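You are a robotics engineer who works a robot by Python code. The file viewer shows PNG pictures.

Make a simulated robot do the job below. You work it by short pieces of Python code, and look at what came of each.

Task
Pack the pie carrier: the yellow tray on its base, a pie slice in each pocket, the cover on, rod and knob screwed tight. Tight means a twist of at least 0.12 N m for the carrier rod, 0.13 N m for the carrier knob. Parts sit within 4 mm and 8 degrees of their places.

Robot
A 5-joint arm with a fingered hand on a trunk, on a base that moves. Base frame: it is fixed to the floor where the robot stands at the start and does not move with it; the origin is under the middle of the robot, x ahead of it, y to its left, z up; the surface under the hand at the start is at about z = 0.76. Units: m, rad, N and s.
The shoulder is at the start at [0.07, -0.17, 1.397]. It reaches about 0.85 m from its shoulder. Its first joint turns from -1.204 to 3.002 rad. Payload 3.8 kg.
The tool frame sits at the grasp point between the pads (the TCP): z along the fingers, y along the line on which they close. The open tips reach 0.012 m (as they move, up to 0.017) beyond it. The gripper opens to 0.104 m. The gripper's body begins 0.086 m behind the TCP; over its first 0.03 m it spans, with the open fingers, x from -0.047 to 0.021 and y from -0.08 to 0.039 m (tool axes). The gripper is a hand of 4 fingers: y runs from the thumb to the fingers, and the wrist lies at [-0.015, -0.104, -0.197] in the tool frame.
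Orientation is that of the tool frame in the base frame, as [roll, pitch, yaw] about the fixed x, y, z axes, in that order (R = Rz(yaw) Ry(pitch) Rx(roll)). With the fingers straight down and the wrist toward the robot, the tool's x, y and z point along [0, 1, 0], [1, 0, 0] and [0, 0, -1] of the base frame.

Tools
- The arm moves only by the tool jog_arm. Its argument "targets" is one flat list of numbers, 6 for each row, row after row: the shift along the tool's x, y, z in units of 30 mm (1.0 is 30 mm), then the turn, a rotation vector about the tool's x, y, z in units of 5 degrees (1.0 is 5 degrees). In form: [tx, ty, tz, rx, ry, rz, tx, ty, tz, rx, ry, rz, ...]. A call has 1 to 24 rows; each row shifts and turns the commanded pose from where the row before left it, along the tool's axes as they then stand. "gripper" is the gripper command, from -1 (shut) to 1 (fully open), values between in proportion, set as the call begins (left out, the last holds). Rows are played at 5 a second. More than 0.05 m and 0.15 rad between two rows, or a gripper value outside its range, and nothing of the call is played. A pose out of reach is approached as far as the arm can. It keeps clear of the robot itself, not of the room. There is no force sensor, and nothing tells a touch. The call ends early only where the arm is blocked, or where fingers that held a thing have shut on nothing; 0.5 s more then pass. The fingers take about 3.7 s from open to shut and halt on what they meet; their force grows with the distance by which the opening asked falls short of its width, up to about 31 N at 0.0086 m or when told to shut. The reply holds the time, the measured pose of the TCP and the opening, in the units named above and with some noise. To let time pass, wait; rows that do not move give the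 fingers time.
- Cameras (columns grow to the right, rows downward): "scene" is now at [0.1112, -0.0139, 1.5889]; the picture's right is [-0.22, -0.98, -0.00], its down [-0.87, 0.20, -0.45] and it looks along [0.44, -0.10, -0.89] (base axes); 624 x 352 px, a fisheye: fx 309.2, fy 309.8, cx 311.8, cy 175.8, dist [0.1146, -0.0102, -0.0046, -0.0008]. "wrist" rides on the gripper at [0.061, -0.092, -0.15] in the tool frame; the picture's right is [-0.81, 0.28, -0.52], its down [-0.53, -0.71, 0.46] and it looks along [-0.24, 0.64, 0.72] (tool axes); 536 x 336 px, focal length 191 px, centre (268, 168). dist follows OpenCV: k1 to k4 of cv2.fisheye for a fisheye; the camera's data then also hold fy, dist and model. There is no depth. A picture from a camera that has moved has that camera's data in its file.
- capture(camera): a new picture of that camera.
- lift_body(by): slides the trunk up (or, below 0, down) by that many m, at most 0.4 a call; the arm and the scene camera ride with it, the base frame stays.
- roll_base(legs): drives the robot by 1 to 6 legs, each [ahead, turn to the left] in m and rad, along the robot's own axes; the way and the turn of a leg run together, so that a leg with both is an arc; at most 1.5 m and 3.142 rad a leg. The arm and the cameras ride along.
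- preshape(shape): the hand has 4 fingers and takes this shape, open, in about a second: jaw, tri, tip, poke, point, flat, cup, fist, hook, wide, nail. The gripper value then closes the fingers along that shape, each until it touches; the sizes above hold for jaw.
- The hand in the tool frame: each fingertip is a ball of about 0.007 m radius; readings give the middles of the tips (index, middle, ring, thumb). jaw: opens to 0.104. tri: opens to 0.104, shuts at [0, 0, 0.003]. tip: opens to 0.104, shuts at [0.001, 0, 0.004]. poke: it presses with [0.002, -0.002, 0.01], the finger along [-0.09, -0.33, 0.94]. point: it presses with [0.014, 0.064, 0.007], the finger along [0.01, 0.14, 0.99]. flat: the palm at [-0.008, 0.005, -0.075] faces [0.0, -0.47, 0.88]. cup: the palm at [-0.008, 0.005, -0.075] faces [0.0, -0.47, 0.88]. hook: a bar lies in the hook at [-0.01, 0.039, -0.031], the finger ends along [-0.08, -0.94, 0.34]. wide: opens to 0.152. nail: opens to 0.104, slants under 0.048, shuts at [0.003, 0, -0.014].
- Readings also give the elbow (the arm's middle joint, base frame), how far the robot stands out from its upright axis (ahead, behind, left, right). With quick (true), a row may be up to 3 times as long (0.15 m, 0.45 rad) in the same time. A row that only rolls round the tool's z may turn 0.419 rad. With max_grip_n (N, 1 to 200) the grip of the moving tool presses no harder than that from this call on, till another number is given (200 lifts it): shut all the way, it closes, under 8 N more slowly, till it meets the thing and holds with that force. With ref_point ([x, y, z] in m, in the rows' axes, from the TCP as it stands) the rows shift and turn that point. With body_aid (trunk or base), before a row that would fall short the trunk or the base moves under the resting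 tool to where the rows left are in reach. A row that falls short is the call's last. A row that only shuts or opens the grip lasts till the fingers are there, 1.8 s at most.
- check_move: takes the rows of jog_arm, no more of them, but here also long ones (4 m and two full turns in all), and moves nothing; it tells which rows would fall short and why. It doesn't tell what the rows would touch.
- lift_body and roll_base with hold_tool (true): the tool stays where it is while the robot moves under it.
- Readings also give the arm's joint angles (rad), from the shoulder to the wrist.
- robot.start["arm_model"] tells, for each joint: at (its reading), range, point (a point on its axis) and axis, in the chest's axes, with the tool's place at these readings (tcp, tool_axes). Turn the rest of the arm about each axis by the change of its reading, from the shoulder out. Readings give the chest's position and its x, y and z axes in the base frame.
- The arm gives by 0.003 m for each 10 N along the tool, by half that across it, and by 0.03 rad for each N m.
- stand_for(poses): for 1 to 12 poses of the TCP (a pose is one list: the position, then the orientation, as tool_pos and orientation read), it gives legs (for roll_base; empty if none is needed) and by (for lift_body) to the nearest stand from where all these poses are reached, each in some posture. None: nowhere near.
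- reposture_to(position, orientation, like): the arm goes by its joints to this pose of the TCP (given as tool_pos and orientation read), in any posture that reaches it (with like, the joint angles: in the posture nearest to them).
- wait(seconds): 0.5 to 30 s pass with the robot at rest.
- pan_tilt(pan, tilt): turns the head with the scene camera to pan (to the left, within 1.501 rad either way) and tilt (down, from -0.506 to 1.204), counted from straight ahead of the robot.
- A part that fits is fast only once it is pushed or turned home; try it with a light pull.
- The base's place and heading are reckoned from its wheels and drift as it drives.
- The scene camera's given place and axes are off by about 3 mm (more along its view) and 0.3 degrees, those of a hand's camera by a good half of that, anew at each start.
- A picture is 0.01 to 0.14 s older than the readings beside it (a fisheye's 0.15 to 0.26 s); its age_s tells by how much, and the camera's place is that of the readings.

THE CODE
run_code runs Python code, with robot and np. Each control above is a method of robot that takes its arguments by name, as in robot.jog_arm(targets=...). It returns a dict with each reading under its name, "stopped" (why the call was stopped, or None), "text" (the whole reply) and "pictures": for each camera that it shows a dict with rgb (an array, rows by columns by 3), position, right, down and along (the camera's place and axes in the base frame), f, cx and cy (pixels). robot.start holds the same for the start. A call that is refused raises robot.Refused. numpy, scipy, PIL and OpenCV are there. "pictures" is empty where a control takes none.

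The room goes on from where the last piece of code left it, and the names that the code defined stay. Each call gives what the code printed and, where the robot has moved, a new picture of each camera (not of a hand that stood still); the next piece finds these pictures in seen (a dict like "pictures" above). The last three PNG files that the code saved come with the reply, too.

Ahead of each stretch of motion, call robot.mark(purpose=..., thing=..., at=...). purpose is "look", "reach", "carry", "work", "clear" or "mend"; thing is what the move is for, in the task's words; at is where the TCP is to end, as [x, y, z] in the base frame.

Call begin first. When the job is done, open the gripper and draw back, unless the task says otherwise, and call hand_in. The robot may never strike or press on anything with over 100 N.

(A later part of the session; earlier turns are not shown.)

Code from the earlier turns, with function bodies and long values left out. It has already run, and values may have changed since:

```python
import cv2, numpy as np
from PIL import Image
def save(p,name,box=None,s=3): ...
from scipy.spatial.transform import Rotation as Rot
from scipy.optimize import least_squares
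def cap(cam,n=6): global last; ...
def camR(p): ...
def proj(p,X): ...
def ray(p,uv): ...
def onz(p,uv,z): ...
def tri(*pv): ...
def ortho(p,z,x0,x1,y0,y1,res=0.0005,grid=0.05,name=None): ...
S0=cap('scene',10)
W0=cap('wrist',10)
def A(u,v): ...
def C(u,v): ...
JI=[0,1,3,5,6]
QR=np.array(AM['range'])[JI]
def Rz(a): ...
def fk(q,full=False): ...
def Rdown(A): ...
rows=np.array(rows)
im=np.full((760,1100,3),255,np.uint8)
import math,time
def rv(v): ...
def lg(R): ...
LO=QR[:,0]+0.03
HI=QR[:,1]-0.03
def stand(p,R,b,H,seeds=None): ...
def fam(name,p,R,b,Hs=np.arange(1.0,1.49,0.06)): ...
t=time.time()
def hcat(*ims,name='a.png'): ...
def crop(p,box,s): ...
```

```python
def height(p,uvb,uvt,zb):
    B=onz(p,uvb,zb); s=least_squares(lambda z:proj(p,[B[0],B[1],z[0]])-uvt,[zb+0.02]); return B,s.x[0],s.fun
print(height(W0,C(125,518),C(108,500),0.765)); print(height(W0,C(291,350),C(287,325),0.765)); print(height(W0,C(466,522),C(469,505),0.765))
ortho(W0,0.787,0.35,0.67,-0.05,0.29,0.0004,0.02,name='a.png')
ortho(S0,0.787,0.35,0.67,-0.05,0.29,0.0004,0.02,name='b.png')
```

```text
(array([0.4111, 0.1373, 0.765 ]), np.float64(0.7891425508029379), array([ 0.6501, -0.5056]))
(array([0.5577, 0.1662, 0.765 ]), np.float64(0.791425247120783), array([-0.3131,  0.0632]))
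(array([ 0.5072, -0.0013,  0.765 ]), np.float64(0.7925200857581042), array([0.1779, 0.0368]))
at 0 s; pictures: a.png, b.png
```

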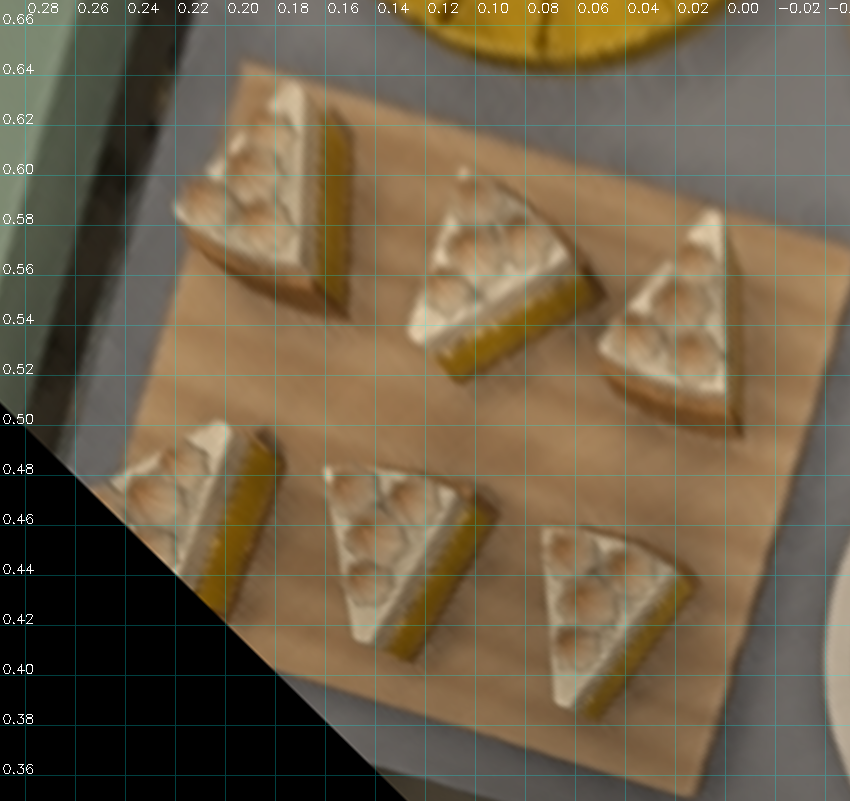

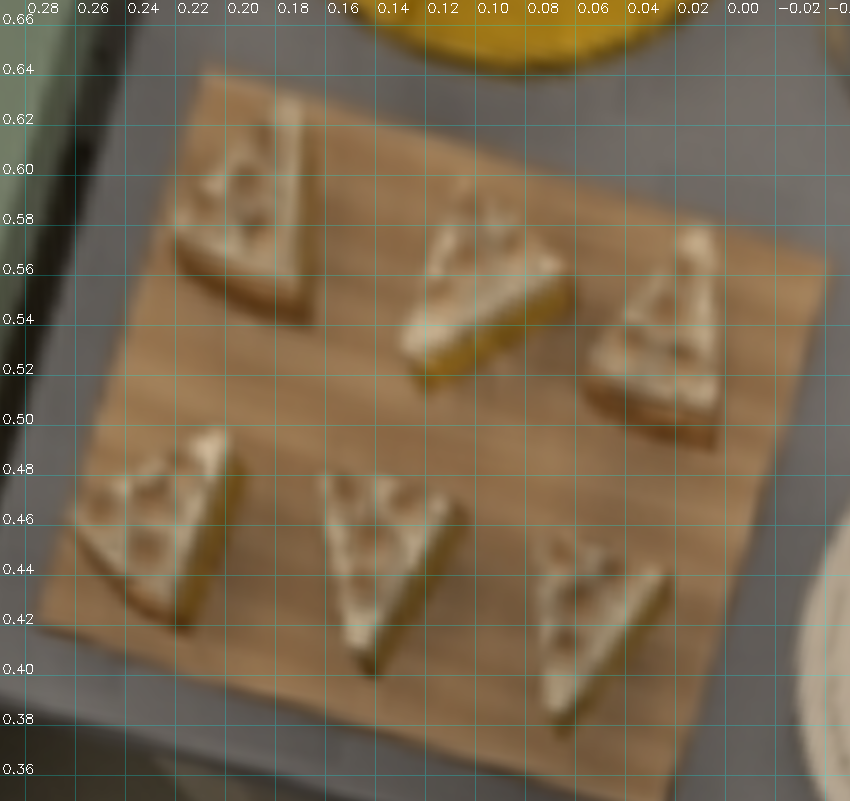

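```python
D=np.radians
SL={1:(0.588,0.187,-17),2:(0.565,0.10,141),3:(0.544,0.019,-17),4:(0.463,0.225,-33),5:(0.455,0.137,170),6:(0.428,0.054,165)}
b=(-0.1,-0.03)
for a in [14,-46]: fam('trayplace %d'%a,[0.41,-0.157,0.79],Rdown(D(a)),b)
for k,(x,y,a) in SL.items():
    Aa=(a+90)%180-180
    fam('S%d A %d'%(k,Aa),[x,y,0.78],Rdown(D(Aa)),b)
for o in [14,74,134,194,254,314]:
    Aa=(o+90)%180-180
    fam('pocket %d A %d'%(o,Aa),[0.41+0.075*np.cos(D(o)),-0.157+0.075*np.sin(D(o)),0.795],Rdown(D(Aa)),b)
```

```text
trayplace 14
   H 1.06 h -6 [ 0.45 -0.21  2.09 -1.92 -0.32] elbow z 0.77
   H 1.12 h -7 [ 0.32 -0.23  2.01 -1.72 -0.37] elbow z 0.82
   H 1.18 h -9 [ 0.24 -0.26  1.88 -1.52 -0.42] elbow z 0.87
   H 1.24 h -13 [ 0.19 -0.3   1.7  -1.31 -0.5 ] elbow z 0.93
   H 1.30 h -18 [ 0.19 -0.34  1.46 -1.1  -0.58] elbow z 0.99
   H 1.30 h 44 [-0.82  1.06  1.92 -0.7   1.46] elbow z 1.17
   H 1.36 h 45 [-0.69  0.82  1.71 -0.58  1.22] elbow z 1.16
   H 1.42 h 46 [-0.54  0.65  1.46 -0.44  1.03] elbow z 1.17
   H 1.48 h 46 [-0.38  0.52  1.14 -0.25  0.88] elbow z 1.20
trayplace -46
   H 1.24 h 38 [-0.29  0.68  2.08 -1.79  1.67] elbow z 0.98
   H 1.30 h 44 [-0.42  0.69  1.93 -1.6   1.83] elbow z 1.05
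   H 1.36 h 52 [-0.53  0.68  1.74 -1.4   2.  ] elbow z 1.12
   H 1.42 h 62 [-0.6   0.65  1.49 -1.19  2.17] elbow z 1.18
   H 1.48 h 74 [-0.62  0.56  1.15 -0.93  2.34] elbow z 1.23
S1 A -107
S2 A -129
S3 A -107
   H 1.30 h 55 [ 0.6   0.51  0.63 -1.81  2.41] elbow z 1.07
S4 A -123
S5 A -100
   H 1.36 h 64 [ 0.5   0.38  0.69 -1.78  2.58] elbow z 1.10
S6 A -105
   H 1.36 h 55 [ 0.31  0.33  1.02 -1.92  2.6 ] elbow z 1.06
   H 1.42 h 58 [ 0.4   0.33  0.63 -1.63  2.62] elbow z 1.14
pocket 14 A -76
   H 1.30 h 43 [ 0.02  0.59  1.54 -1.85  1.98] elbow z 1.02
   H 1.36 h 46 [-0.01  0.56  1.34 -1.66  2.05] elbow z 1.07
   H 1.42 h 51 [-0.    0.54  1.08 -1.45  2.11] elbow z 1.13
   H 1.48 h 57 [ 0.08  0.52  0.66 -1.15  2.16] elbow z 1.19
pocket 74 A -16
   H 1.12 h 30 [ 0.1   0.48  2.29 -1.95  0.87] elbow z 0.82
   H 1.18 h 34 [-0.07  0.54  2.2  -1.74  1.02] elbow z 0.89
   H 1.24 h 39 [-0.25  0.62  2.09 -1.53  1.22] elbow z 0.97
   H 1.30 h 48 [-0.47  0.74  1.96 -1.32  1.52] elbow z 1.06
pocket 134 A -136
   H 1.42 h 32 [ 0.27  0.2   0.97 -1.87  2.83] elbow z 1.11
   H 1.48 h 35 [ 0.44  0.2   0.44 -1.51  2.84] elbow z 1.19
pocket 194 A -76
   H 1.30 h 42 [-0.4   0.56  2.01 -1.96  2.19] elbow z 1.02
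   H 1.36 h 47 [-0.45  0.53  1.82 -1.76  2.28] elbow z 1.08
   H 1.42 h 52 [-0.46  0.49  1.58 -1.56  2.36] elbow z 1.14
   H 1.48 h 58 [-0.43  0.45  1.29 -1.34  2.43] elbow z 1.19
pocket 254 A -16
   H 1.12 h 4 [ 0.19  0.23  2.24 -1.82  0.38] elbow z 0.80
   H 1.18 h 6 [ 0.05  0.27  2.15 -1.6   0.46] elbow z 0.85
   H 1.24 h 10 [-0.08  0.34  2.04 -1.39  0.58] elbow z 0.92
   H 1.30 h 17 [-0.24  0.47  1.91 -1.17  0.81] elbow z 1.00
pocket 314 A -136
   H 1.36 h 29 [ 0.54  0.39  0.67 -1.81  2.57] elbow z 1.11
at 0 s; pictures: none, as the robot has not moved
```

```python
import re,ast
ST=dict(robot.start); LOG=[]
def upd(r,show=True):
    global ST
    ST={**ST,**r}; LOG.append({k:v for k,v in r.items() if k!='pictures'})
    if r.get('stopped'): print('STOPPED',r['stopped'])
    if show:
        R=toolR(); print('t',r.get('time_s'),'tcp',r['tool_pos'],'A %.1f'%np.degrees(np.arctan2(R[1,1],R[0,1])),'z',np.round(R[:,2],3),'w',r['width'],'q',curq(),'chest',r['chest position'],'h %.2f'%np.degrees(head()))
    return r
def toolR(s=None): return Rot.from_euler('xyz',(s or ST)['orientation']).as_matrix()
def curq(): return np.array(ST['joint angles'])[JI]
def chest(): return np.array(ST['chest position']),Rot.from_matrix(np.array(ST['chest axes']).T).as_matrix()
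def head(): a=ST['chest axes'][0]; return math.atan2(a[1],a[0])
def _tips(rows):
    t=robot.check_move(targets=[float(x) for x in rows])['text']
    return np.array(ast.literal_eval(re.search(r'\(base frame\): (\[\[.*?\]\])',t).group(1)))
def cmdpose():
    L=3.9; o=[]
    for i in range(3):
        r=np.zeros(6); r[i]=L/0.03; o.append((_tips(r).mean(0),_tips(-r).mean(0)))
    R=Rot.from_matrix(np.array([(a-b)/2/L for a,b in o]).T).as_matrix()
    p=np.mean([(a+b)/2 for a,b in o],0)-R@np.mean(ST['fingertips'],0)
    return p,R
t=time.time(); print(cmdpose(),time.time()-t); print(cmdpose())
for i in range(4):
    p=robot.capture(camera='wrist')['pictures']['wrist']; s=robot.capture(camera='scene')['pictures']['scene']; print(p['position'],p['along'],s['position'],s['along'])
print(_tips([10,0,0,0,0,18]).mean(0))
```

```text
Traceback (most recent call last):
  File "code9", line 25, in <module>
    t=time.time(); print(cmdpose(),time.time()-t); print(cmdpose())
                         ~~~~~~~^^
  File "code9", line 21, in cmdpose
    r=np.zeros(6); r[i]=L/0.03; o.append((_tips(r).mean(0),_tips(-r).mean(0)))
                                          ~~~~~^^^
  File "code9", line 16, in _tips
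    t=robot.check_move(targets=[float(x) for x in rows])['text']
      ~~~~~~~~~~~~~~~~^^^^^^^^^^^^^^^^^^^^^^^^^^^^^^^^^^
Refused: 130.0 is not a number from -50 to 50
at 0 s; pictures: none, as the robot has not moved
```

```python
def cmdpose():
    L=1.5; o=[]
    for i in range(3):
        r=np.zeros(6); r[i]=50; o.append((_tips(r).mean(0),_tips(-r).mean(0)))
    R=Rot.from_matrix(np.array([(a-b)/2/L for a,b in o]).T).as_matrix()
    p=np.mean([(a+b)/2 for a,b in o],0)-R@np.mean(ST['fingertips'],0)
    return p,R
t=time.time(); print(cmdpose(),time.time()-t); print(cmdpose())
for i in range(4):
    p=robot.capture(camera='wrist')['pictures']['wrist']; s=robot.capture(camera='scene')['pictures']['scene']; print(p['position'],p['along'],s['position'],s['along'])
print(_tips([10,0,0,0,0,18]).mean(0))
for l in np.arange(-0.3,0.31,0.04): print(round(l*30,1),robot.check_move(targets=[float(l),3,1,0,0,0])['text'][:110])
```

```text
(array([ 0.403 , -0.1552,  1.0572]), array([[ 0.0011,  1.    , -0.0002],
       [ 1.    , -0.0011, -0.0017],
       [-0.0017, -0.0002, -1.    ]])) 4.60371732711792
(array([ 0.403 , -0.1552,  1.0572]), array([[ 0.0011,  1.    , -0.0002],
       [ 1.    , -0.0011, -0.0017],
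       [-0.0017, -0.0002, -1.    ]]))
[ 0.3113 -0.094   1.2078] [ 0.6451 -0.2459 -0.7235] [ 0.1112 -0.0139  1.5889] [ 0.437  -0.0977 -0.8942]
[ 0.3113 -0.094   1.2078] [ 0.6451 -0.2459 -0.7235] [ 0.1112 -0.0139  1.5889] [ 0.437  -0.0977 -0.8942]
[ 0.3113 -0.094   1.2078] [ 0.6451 -0.2459 -0.7235] [ 0.1112 -0.0139  1.5889] [ 0.437  -0.0977 -0.8942]
[ 0.3113 -0.094   1.2078] [ 0.6451 -0.2459 -0.7235] [ 0.1112 -0.0139  1.5889] [ 0.437  -0.0977 -0.8942]
[0.3947 0.1157 1.0548]
-9.0 every row is in reach
fingertips at the last pose, as now bent (base frame): [[0.551, -0.159, 1.024], [0.552, 
-7.8 every row is in reach
fingertips at the last pose, as now bent (base frame): [[0.551, -0.157, 1.024], [0.552, 
-6.6 every row is in reach
fingertips at the last pose, as now bent (base frame): [[0.551, -0.156, 1.024], [0.552, 
-5.4 every row is in reach
fingertips at the last pose, as now bent (base frame): [[0.551, -0.155, 1.024], [0.552, 
-4.2 every row is in reach
fingertips at the last pose, as now bent (base frame): [[0.551, -0.154, 1.024], [0.552, 
-3.0 every row is in reach
fingertips at the last pose, as now bent (base frame): [[0.551, -0.153, 1.024], [0.552, 
-1.8 every row is in reach
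fingertips at the last pose, as now bent (base frame): [[0.551, -0.151, 1.024], [0.552, 
-0.6 every row is in reach
fingertips at the last pose, as now bent (base frame): [[0.551, -0.15, 1.024], [0.552, -
0.6 every row is in reach
fingertips at the last pose, as now bent (base frame): [[0.551, -0.149, 1.024], [0.552, 
1.8 every row is in reach
fingertips at the last pose, as now bent (base frame): [[0.551, -0.148, 1.024], [0.552, 
3.0 every row is in reach
fingertips at the last pose, as now bent (base frame): [[0.551, -0.147, 1.024], [0.552, 
4.2 every row is in reach
fingertips at the last pose, as now bent (base frame): [[0.551, -0.145, 1.024], [0.552, 
5.4 every row is in reach
fingertips at the last pose, as now bent (base frame): [[0.551, -0.144, 1.024], [0.552, 
6.6 every row is in reach
fingertips at the last pose, as now bent (base frame): [[0.551, -0.143, 1.024], [0.552, 
7.8 every row is in reach
fingertips at the last pose, as now bent (base frame): [[0.551, -0.142, 1.024], [0.552, 
9.0 would fall short: row 1 (row 1: the arm can't take that pose from this posture; short by 0.012 m and 0.017 rad
at 0 s; pictures: scene, wrist
```

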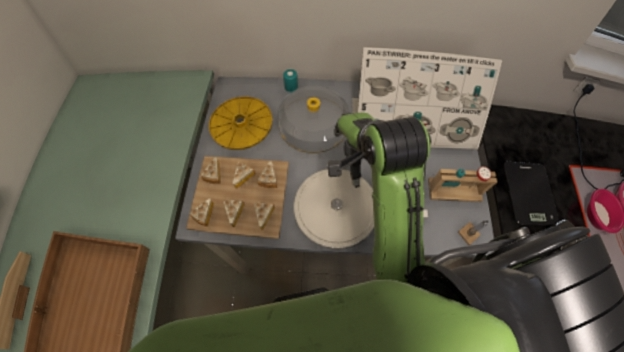

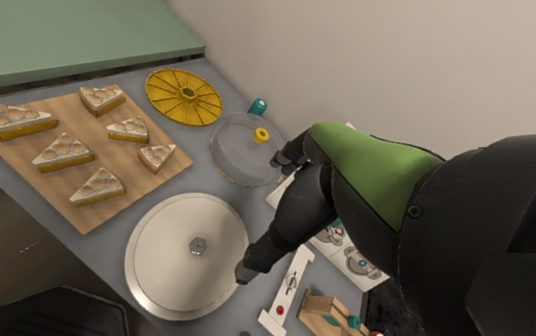

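```python
def ik(p,R,q0,C_=None,w=(0.01,0.01,0.01),ref=np.zeros(3)):
    Cp,CR=C_ or chest(); tp=np.array(p)+R@ref
    def f(q):
        pp,RR=fk(q); RR=CR@RR
        return np.r_[CR@pp+Cp+RR@ref-tp,np.array(w)*lg(RR@R.T)]
    s=least_squares(f,np.clip(q0,LO+1e-4,HI-1e-4),bounds=(LO,HI),xtol=1e-10,ftol=1e-12,gtol=1e-14)
    return s.x,s.fun[:3],s.fun[3:]/np.array(w)
def wfk(q,C_=None):
    Cp,CR=C_ or chest(); p,R=fk(q); return CR@p+Cp,CR@R
def path(start,wps,v=0.035,wv=0.11,ease=True):
    P=[start]+[(np.array(p,float),R) for p,R in wps]
    d=[max(np.linalg.norm(b[0]-a[0])/v,np.linalg.norm(lg(a[1].T@b[1]))/wv,1e-6) for a,b in zip(P,P[1:])]
    cs=np.r_[0,np.cumsum(d)]; T=cs[-1]
    n=int(np.ceil(T+(1.2 if ease else 0)))
    w=np.ones(n)
    if ease and n>2: w[0]=0.5; w[-1]=0.3
    out=[]
    for s in np.cumsum(w)/w.sum()*T:
        i=min(max(np.searchsorted(cs,s)-1,0),len(d)-1); u=(s-cs[i])/d[i]; a,b=P[i],P[i+1]
        out.append((a[0]+u*(b[0]-a[0]),a[1]@rv(u*lg(a[1].T@b[1]))))
    return out
def torows(start,poses):
    rows=[];p,R=start
    for p2,R2 in poses:
        rows.append(np.r_[R.T@(p2-p)/0.03,np.degrees(lg(R.T@R2))/5]); p,R=p2,R2
    return np.array(rows)
def play(start,poses,grip=None,force=None,pre=0,post=0,dry=False):
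    rows=torows(start,[start]*pre+list(poses)+[poses[-1]]*post)
    mx=np.linalg.norm(rows[:,:3],axis=1).max()*0.03,np.radians(np.linalg.norm(rows[:,3:],axis=1).max()*5)
    ck=robot.check_move(targets=[float(x) for x in rows[:24].ravel()])['text'].split('\n')[0]
    print('rows',len(rows),'max %.3f %.3f'%mx,ck)
    if dry: return
    assert ck.startswith('every') and mx[0]<0.05 and mx[1]<0.15
    for i in range(0,len(rows),24):
        kw={}
        if grip is not None and i==0: kw['gripper']=float(grip)
        if force is not None: kw['max_grip_n']=force
        r=upd(robot.jog_arm(targets=[float(x) for x in rows[i:i+24].ravel()],**kw))
        if r['stopped']: break
    return r
def go(wps,grip=None,force=None,v=0.035,wv=0.11,w=(0.01,0.01,0.01),ref=np.zeros(3),pre=0,post=0,dry=False,start=None,ease=True):
    start=start or cmdpose(); q=curq(); poses=[];E=[]
    for p,R in path(start,wps,v,wv,ease):
        q,ep,er=ik(p,R,q,w=w,ref=ref); poses.append(wfk(q)); E.append((np.linalg.norm(ep),np.degrees(np.linalg.norm(er))))
    E=np.array(E); print('ik max err %.4f m %.1f deg; end'%tuple(E.max(0)),np.round(np.degrees(er),1),'q',q)
    assert dry or E[:,0].max()<0.01
    global QC; QC=q
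    return play(start,poses,grip,force,pre,post,dry)
def gw(w): return 2*w/0.104-1
print(onz(S0,A(399,394),0.785))
fam('tray',[0.765,0.080,0.775],Rdown(D(14)),(0,0),[1.16,1.2])
robot.mark(purpose='reach',thing='yellow tray',at=[0.765,0.08,0.845])
upd(robot.preshape(shape='tri')); print(ST['fingertips'])
upd(robot.roll_base(legs=[[0,float(D(18.5))]])); print(ST['text'])
S1=cap('scene');W1=cap('wrist')
print(cmdpose(),wfk(curq()))
```

```text
[0.7607 0.0839 0.785 ]
tray
   H 1.16 h 23 [ 0.87  0.09  0.84 -1.06  0.1 ] elbow z 0.96
   H 1.20 h 23 [ 0.87  0.1   0.69 -0.92  0.11] elbow z 1.00
t 0.9 tcp [0.4023, -0.1563, 1.0572] A -0.1 z [-0.001 -0.001 -1.   ] w 0.102 q [-0.019  0.002  2.459 -1.796  0.002] chest [-0.0008, -0.0004, 1.3969] h 0.00
[[0.0092, 0.0574, 0.0024], [-0.0091, 0.0588, 0.0039], [-0.0247, -0.0068, -0.0496], [-0.0002, -0.0587, 0.0025]]
t 2.5 tcp [0.431, -0.0196, 1.0584] A 18.3 z [ 0.001 -0.002 -1.   ] w 0.102 q [-0.019  0.003  2.459 -1.796  0.002] chest [-0.0009, -0.0009, 1.3969] h 18.46
time_s: 2.5
tool_pos: [0.431, -0.0196, 1.0584]
orientation: [3.141, 0.002, 1.891]
width: 0.102
shape: tri
fingertips: [[0.0092, 0.0574, 0.0024], [-0.0091, 0.0588, 0.0039], [-0.0256, -0.0069, -0.0551], [-0.0002, -0.0597, 0.0022]]
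joint angles: [-0.019, 0.003, 0.0, 2.459, 0.0, -1.796, 0.002]
elbow: [0.1434, -0.1299, 1.0576]
trunk travel left (down, up): [-0.849, 0.091]
robot x, y, heading: [0.0006, 0.0024, 0.326]
stands out: [0.479, 0.272, 0.309, 0.309]
chest position: [-0.0009, -0.0009, 1.3969]
chest axes: [[0.9486, 0.3166, 0.0003], [-0.3166, 0.9486, 0.0005], [-0.0001, -0.0005, 1.0]]
head pan, tilt: [-0.22, 1.107]
(array([ 0.4315, -0.0195,  1.057 ]), array([[-0.3156,  0.9489,  0.0005],
       [ 0.9489,  0.3156, -0.0017],
       [-0.0017, -0.    , -1.    ]])) (array([ 0.4305, -0.0205,  1.0569]), array([[-0.3151,  0.9491, -0.0011],
       [ 0.9491,  0.3151, -0.0019],
       [-0.0014, -0.0016, -1.    ]]))
at 2 s; pictures: scene, wrist
```

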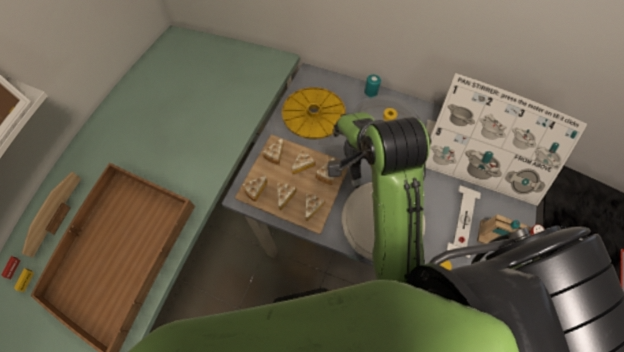

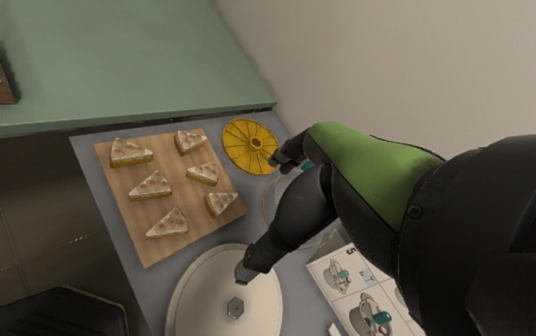

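```python
go([([0.763,0.081,1.055],Rdown(D(17)))],grip=gw(0.07))
S2=cap('scene');W2=cap('wrist'); T2=dict(ST)
print(cmdpose(),wfk(QC))
upd(robot.lift_body(by=-0.21))
S3=cap('scene');W3=cap('wrist'); T3=dict(ST)
print(cmdpose(),wfk(QC)); print(ST['text'])
save(W2,'a.png',None,3);save(W3,'b.png',None,3);save(S3,'c.png',None,2.5)
```

```text
ik max err 0.0000 m 0.1 deg; end [0.1 0.  0.1] q [ 0.944   0.0139  0.8372 -1.1357  0.0161]
rows 12 max 0.032 0.003 every row is in reach
t 5.3 tcp [0.7633, 0.0806, 1.0555] A 16.9 z [-0.001  0.003 -1.   ] w 0.0698 q [ 0.941  0.014  0.846 -1.141  0.019] chest [-0.001, -0.0005, 1.3969] h 18.41
(array([0.7632, 0.0806, 1.0552]), array([[-0.2937,  0.9559, -0.0005],
       [ 0.9559,  0.2937,  0.0016],
       [ 0.0017, -0.    , -1.    ]])) (array([0.763 , 0.0807, 1.055 ]), array([[-0.2928,  0.9562, -0.0005],
       [ 0.9562,  0.2928,  0.0015],
       [ 0.0015, -0.0001, -1.    ]]))
t 8.5 tcp [0.7633, 0.08, 0.8451] A 16.8 z [ 0.001  0.003 -1.   ] w 0.0698 q [ 0.939  0.016  0.852 -1.143  0.019] chest [-0.0002, -0.0008, 1.1872] h 18.42
(array([0.7632, 0.0808, 0.845 ]), array([[-0.2933,  0.956 , -0.0003],
       [ 0.956 ,  0.2933,  0.0012],
       [ 0.0013,  0.0001, -1.    ]])) (array([0.7638, 0.0804, 0.8453]), array([[-0.2929,  0.9561, -0.0005],
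       [ 0.9561,  0.2929,  0.0014],
       [ 0.0015, -0.0001, -1.    ]]))
time_s: 8.5
tool_pos: [0.7633, 0.08, 0.8451]
orientation: [3.14, -0.003, 1.864]
width: 0.0698
shape: tri
fingertips: [[0.0101, 0.0422, 0.0039], [-0.0091, 0.042, 0.004], [-0.0256, -0.0069, -0.0551], [0.0003, -0.043, 0.0031]]
joint angles: [0.939, 0.016, 0.0, 0.852, 0.0, -1.143, 0.019]
elbow: [0.3985, -0.0505, 1.0099]
trunk travel left (down, up): [-0.639, 0.301]
robot x, y, heading: [0.0006, 0.0024, 0.324]
stands out: [0.82, 0.272, 0.309, 0.309]
chest position: [-0.0002, -0.0008, 1.1872]
chest axes: [[0.9488, 0.3159, 0.0002], [-0.3159, 0.9488, 0.0], [-0.0002, -0.0001, 1.0]]
head pan, tilt: [-0.22, 1.107]
at 8 s; pictures: scene, wrist, a.png, b.png, c.png
```

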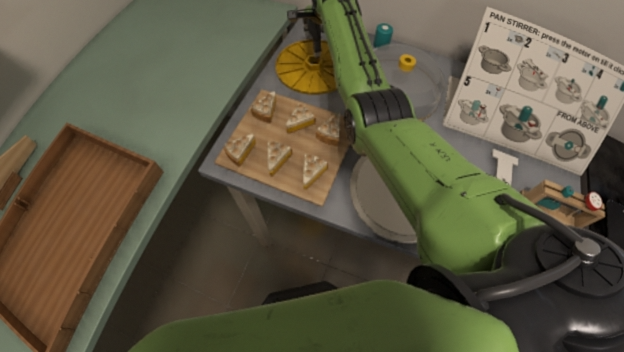

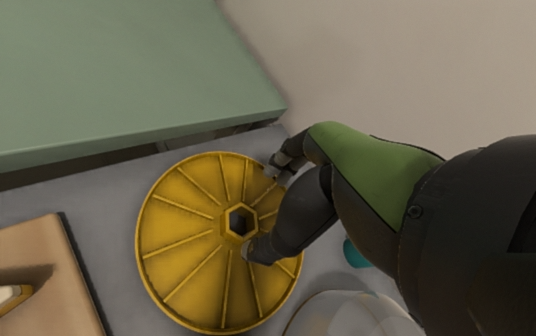

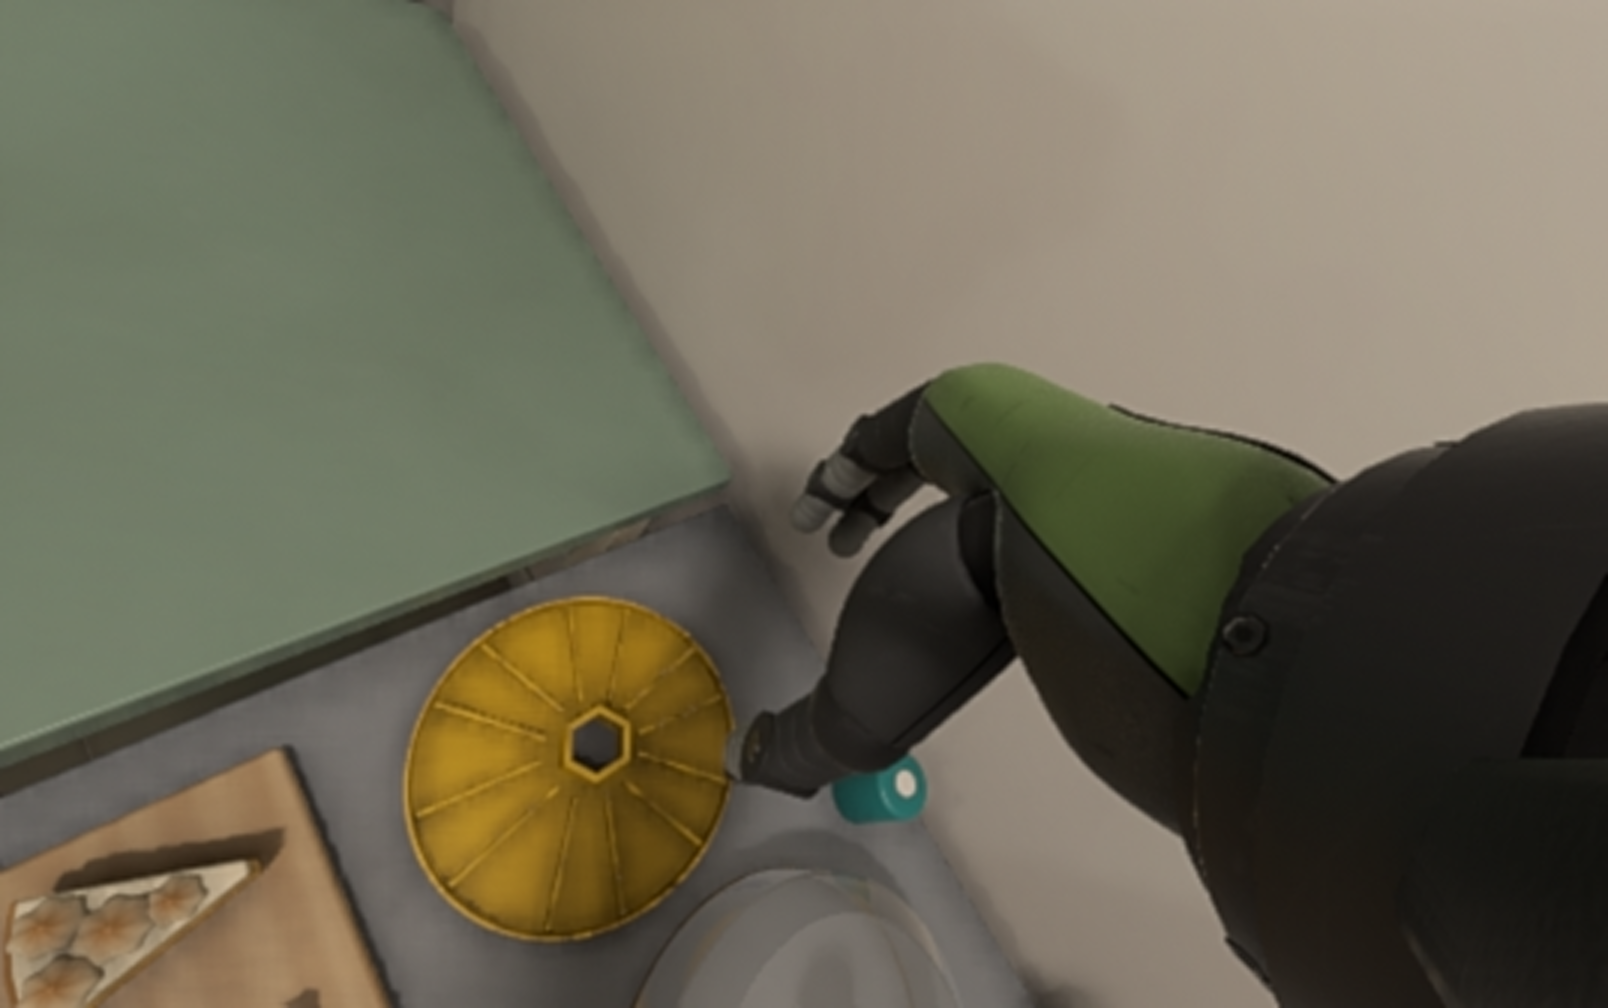

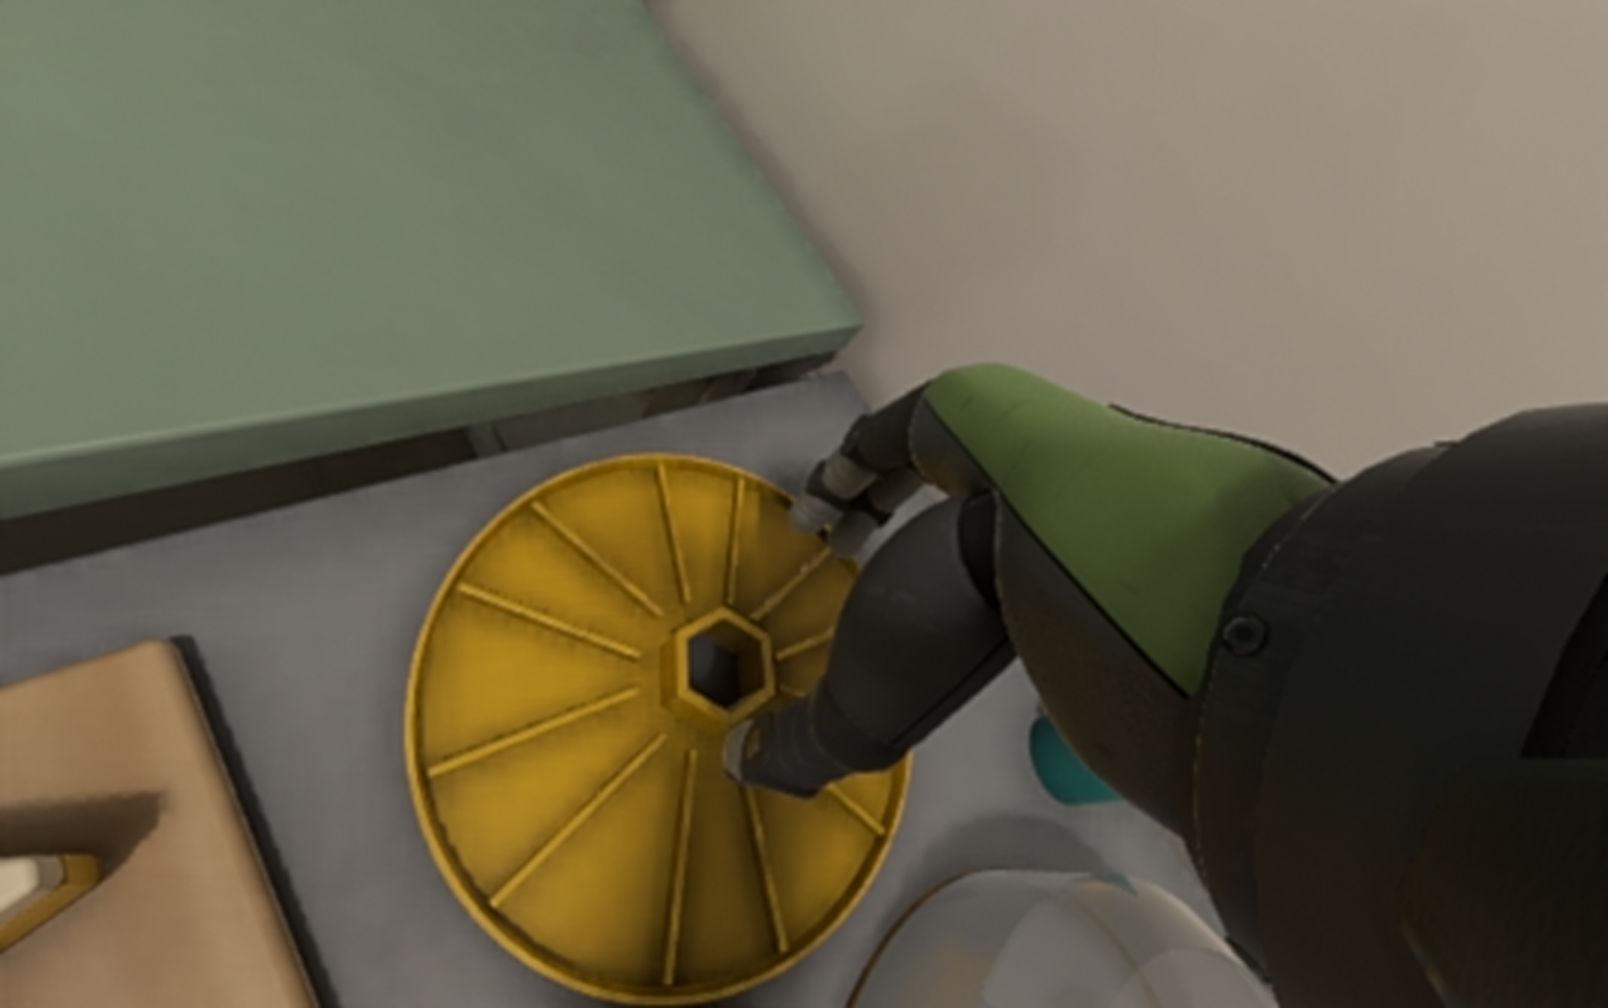

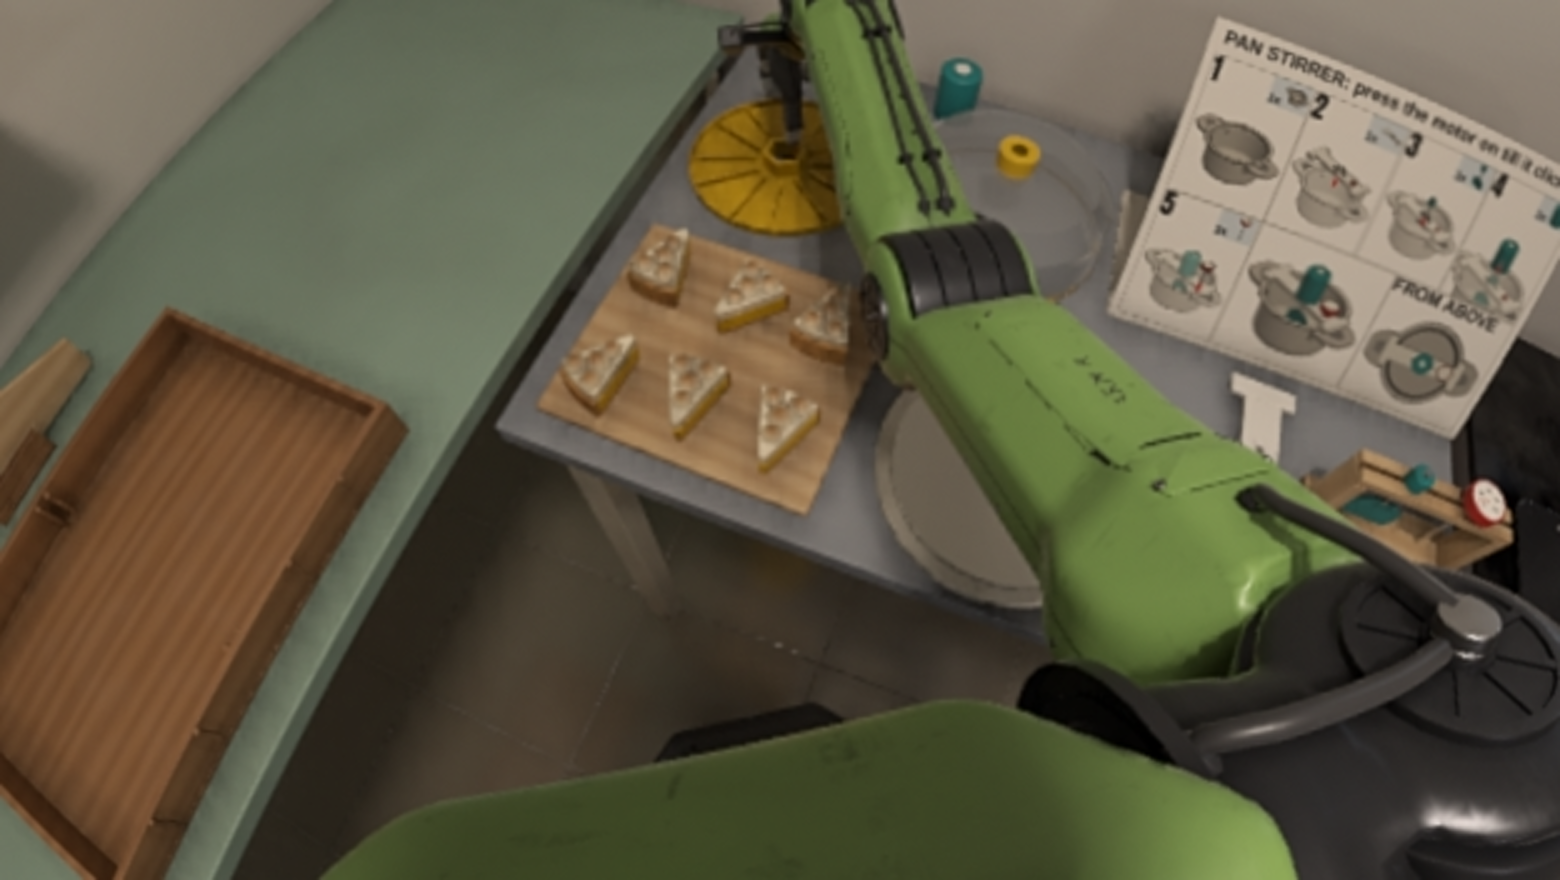

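```python
from scipy.ndimage import map_coordinates,gaussian_filter1d
def lum(p): return p['rgb'].astype(float)@[0.3,0.59,0.11]
def yel(p):
    im=p['rgb'].astype(float); return 200*(im[...,0]-im[...,2])/(im.sum(2)+30)
def seg(a,b,n,t0=0.1,t1=0.9):
    a=np.array(a,float);b=np.array(b,float);u=np.linspace(t0,t1,n)[:,None]; return a+u*(b-a),np.tile((b-a)/np.linalg.norm(b-a),(n,1))
def circ(r,z,n=72,a0=0,a1=2*np.pi):
    a=np.linspace(a0,a1,n,endpoint=False); return np.c_[r*np.cos(a),r*np.sin(a),np.full(n,z)],np.c_[-np.sin(a),np.cos(a),0*a]
def cat(l): return np.vstack([x[0] for x in l]),np.vstack([x[1] for x in l])
def hexa(ap,z,n=5):
    c=[[ap/np.cos(np.pi/6)*np.cos(D(30+60*k)),ap/np.cos(np.pi/6)*np.sin(D(30+60*k)),z] for k in range(7)]
    return cat([seg(c[k],c[k+1],n,.2,.8) for k in range(6)])
def xf(c,p,R): return c[0]@R.T+p,c[1]@R.T
def handmask(p,extra=()):
    m=np.zeros(p['rgb'].shape[:2],np.uint8)
    if p.get('model')!='fisheye':
        cv2.fillPoly(m,[np.array([(310,120),(536,120),(536,336),(425,336),(395,280),(340,225),(305,256),(270,268),(238,262),(238,240),(272,222),(280,190),(260,175),(278,140)],np.int32)],1)
    for e in extra: cv2.fillPoly(m,[np.array(e,np.int32)],1)
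    return m
def fit(model,x0,views,free=None,rng=(4,3,2,1.5),prior=None,thr=1.0,verbose=True):
    """model(x,i)->list of (pts,tan,kind,channel); views: list of pictures (optional 'mask')"""
    x=dict(x0); free=free or list(x)
    ch=[{} for _ in views]
    for r in rng:
        obs=[]
        for i,p in enumerate(views):
            m=p.get('mask'); m=handmask(p) if m is None else m
            for j,(P,T,kind,cf) in enumerate(model(x,i)):
                if cf not in ch[i]: ch[i][cf]=cf(p)
                uv=proj(p,P); t=proj(p,P+1e-4*T)-uv; t/=np.linalg.norm(t,axis=1)[:,None]+1e-12; n=np.c_[-t[:,1],t[:,0]]
                s=np.arange(-r-3,r+3.01,0.1); G=uv[:,None]+s[None,:,None]*n[:,None]
                pr=map_coordinates(ch[i][cf],[G[...,1],G[...,0]],order=3,mode='nearest')
                if kind in('ridge','valley'): g=np.gradient(np.gradient(gaussian_filter1d(pr,5,axis=1),axis=1),axis=1)*100*(-1 if kind=='ridge' else 1)
                else:
                    g=np.gradient(gaussian_filter1d(pr,4,axis=1),axis=1)*10; g={'in':-g,'out':g,'edge':abs(g)}[kind]
                ok_=abs(s)<=r+1e-6; g=g[:,ok_]; ss=s[ok_]; k=g.argmax(1); st=g.max(1)
                q=uv+ss[k][:,None]*n; qi=np.round(q).astype(int)
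                ins=(qi[:,0]>2)&(qi[:,1]>2)&(qi[:,0]<m.shape[1]-3)&(qi[:,1]<m.shape[0]-3)
                ok=ins&(k>0)&(k<len(ss)-1)&(st>thr); ok[ins]&=m[qi[ins,1],qi[ins,0]]==0
                obs.append((i,j,ok,q,n))
        def f(v,det=False):
            xx={**x,**dict(zip(free,v))}; ms=[model(xx,i) for i in range(len(views))]
            o=[((proj(views[i],ms[i][j][0])-q)*n).sum(1)[ok] for i,j,ok,q,n in obs]
            if det: return o
            if prior: o.append(np.array([(xx[k]-a)/b*0.3 for k,(a,b) in prior.items()]))
            return np.concatenate(o)
        s=least_squares(f,[x[k] for k in free],loss='soft_l1',f_scale=0.3,x_scale='jac'); x.update(zip(free,map(float,s.x)))
    sd=np.sqrt(np.diag(np.linalg.pinv(s.jac.T@s.jac)))*0.3
    if verbose:
        print('  '.join('%s=%.4f(%.4f)'%(k,x[k],e) for k,e in zip(free,sd)))
        print('  n/rms',[(len(o),round(float(np.sqrt(np.mean(o**2))),2)) for o in f(s.x,True) if len(o)])
    global OBS; OBS=obs
    return x
def overlay(p,curves,s=4,box=None,pad=12,obs=None,gain=1.0):
    uvs=[proj(p,c[0]) for c in curves]; al=np.vstack(uvs); H_,W_=p['rgb'].shape[:2]
    if box is None: box=(max(int(al[:,0].min())-pad,0),max(int(al[:,1].min())-pad,0),min(int(al[:,0].max())+pad,W_),min(int(al[:,1].max())+pad,H_))
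    im=np.clip(crop(p,box,s)*float(gain),0,255).astype(np.uint8)
    cols=[(0,255,255),(255,0,255),(255,0,0),(0,255,0),(60,100,255),(255,255,255)]
    for j,uv in enumerate(uvs):
        for u in (uv-box[:2]+.5)*s-.5: cv2.circle(im,(int(round(u[0])),int(round(u[1]))),1,cols[j%6],-1)
    return im
TG=dict(rr=0.105,hr=0.008,hb=0.006,hh=0.025,ap=0.019,w0=0.006,w1=0.029)
def ribs(g,n=8): return cat([xf(seg([0.036,s*g['w0'],g['hb']],[0.096,s*g['w1'],g['hb']],n,.1,.9),np.zeros(3),Rz(D(60*k))) for k in range(6) for s in(-1,1)])
def poseof(x): return np.array([x['x'],x['y'],x['z']]),rv([x.get('rx',0),x.get('ry',0),0])@Rz(D(x.get('a',0)))
def traym(x,i=0):
    p,R=poseof(x)
    return [(*xf(c,p,R),'ridge',lum) for c in (circ(x['rr'],x['hr']),ribs(x),hexa(x['ap'],x['hh']))]
print(tri((W2,C(598,743)),(W3,C(725,664))))
x=dict(TG,x=0.764,y=0.079,z=0.76,a=14)
x=fit(traym,x,[W2,W3],free=['x','y','z','a'],rng=(4,3))
x=fit(traym,x,[W2,W3],free=[k for k in x if k!='z'])
TX=x
hcat(overlay(W2,traym(x),6),overlay(W3,traym(x),5))
hcat(crop(W3,(205,190,275,255),12),name='b.png')
```

```text
(array([0.7705, 0.0769, 0.7748]), [array([0. , 0.1]), array([-0.1, -0.1])])
x=0.7668(0.0001)  y=0.0782(0.0001)  z=0.7637(0.0002)  a=14.3271(0.1015)
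  n/rms [(65, 0.6), (94, 1.28), (30, 0.44), (52, 0.44), (75, 1.53), (26, 1.71)]
rr=0.1079(0.0002)  hr=0.0018(0.0004)  hb=0.0002(0.0004)  hh=0.0148(0.0004)  ap=0.0185(0.0001)  w0=0.0082(0.0001)  w1=0.0305(0.0001)  x=0.7697(0.0002)  y=0.0772(0.0001)  a=14.1556(0.0378)
  n/rms [(65, 0.43), (93, 0.28), (30, 0.32), (50, 0.31), (74, 0.24), (26, 0.31)]
at 8 s; pictures: a.png, b.png
```

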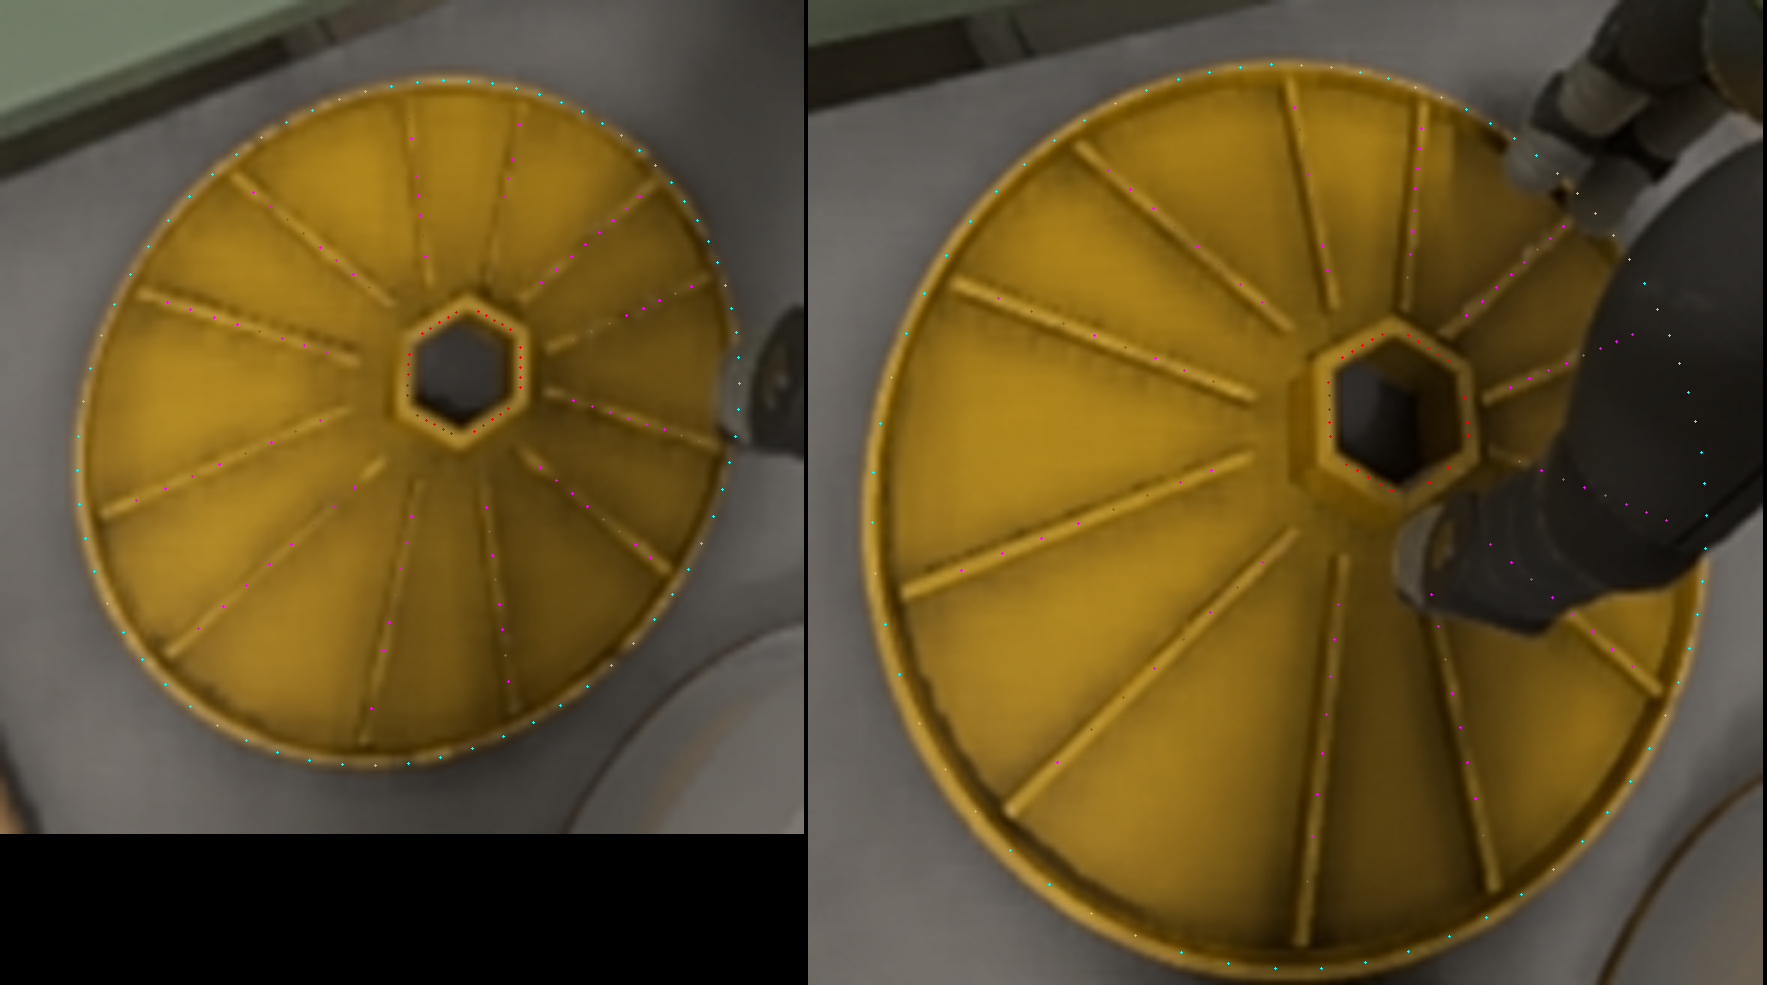

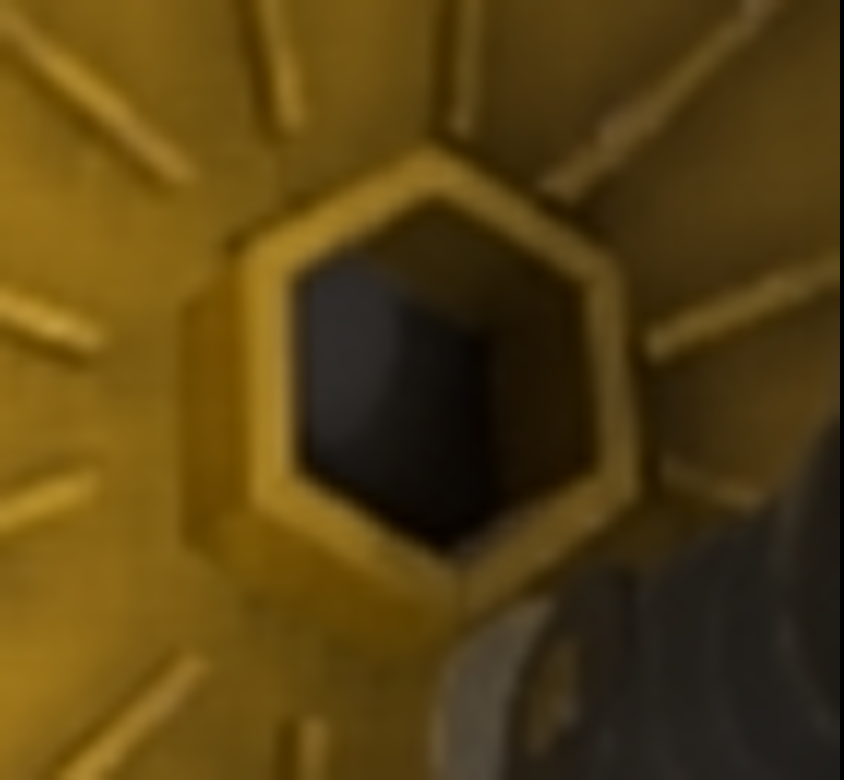

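```python
def U(box,s): return lambda u,v:(box[0]+(u+.5)/s-.5,box[1]+(v+.5)/s-.5)
c=U((205,190),12)
for z in [0.776,0.778,0.78]:
    o=np.array([onz(W3,c(*u),z) for u in [(432,145),(625,265),(640,495),(457,615),(250,505),(243,255)]]); i=np.array([onz(W3,c(*u),z) for u in [(437,195),(585,283),(595,475),(455,560),(295,478),(290,278)]])
    print(z,o.mean(0),np.linalg.norm(o-o.mean(0),axis=1).mean()*.866,i.mean(0),np.linalg.norm(i-i.mean(0),axis=1).mean()*.866)
print(height(W3,c(585,283),c(495,335),0.778),height(W3,c(250,505),c(182,542),0.778))
for W,T in [(W0,robot.start),(W2,T2),(W3,T3)]:
    R=toolR(T); print(R.T@(W['position']-T['tool_pos']),(camR(W)@R).ravel())
def tipov(W,T,s=10,box=(230,140,320,275),gain=1.8):
    im=np.clip(crop(W,box,s)*gain,0,255).astype(np.uint8); R=toolR(T)
    for t in T['fingertips']:
        X=np.array(T['tool_pos'])+R@t; u=(proj(W,X)-box[:2]+.5)*s-.5; r=0.007/np.linalg.norm(X-W['position'])*W['f']*s
        cv2.circle(im,(int(u[0]),int(u[1])),int(r),(0,255,255),1)
    return im
hcat(tipov(W3,T3,8),tipov(W2,T2,8))
```

```text
0.776 [0.7705 0.0767 0.776 ] 0.021625712405475724 [0.7705 0.0767 0.776 ] 0.01688219198160241
0.778 [0.7695 0.077  0.778 ] 0.02142956081903151 [0.7694 0.077  0.778 ] 0.016729065523719402
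0.78 [0.7685 0.0773 0.78  ] 0.021233409232587278 [0.7684 0.0773 0.78  ] 0.016575939065836393
(array([0.7887, 0.0716, 0.778 ]), np.float64(0.7556339859264978), array([0.1623, 0.2595])) (array([0.7455, 0.0837, 0.778 ]), np.float64(0.7588988025081805), array([0.1789, 0.2914]))
[ 0.062  -0.0912 -0.1507] [-0.8102  0.2739 -0.5181 -0.5328 -0.7125  0.4566 -0.244   0.646   0.7234]
[ 0.0608 -0.0915 -0.1503] [-0.8109  0.2743 -0.517  -0.5322 -0.713   0.4564 -0.2435  0.6453  0.7242]
[ 0.0613 -0.0922 -0.1514] [-0.8104  0.2754 -0.5171 -0.5331 -0.7127  0.4559 -0.243   0.6451  0.7244]
at 8 s; pictures: a.png
```

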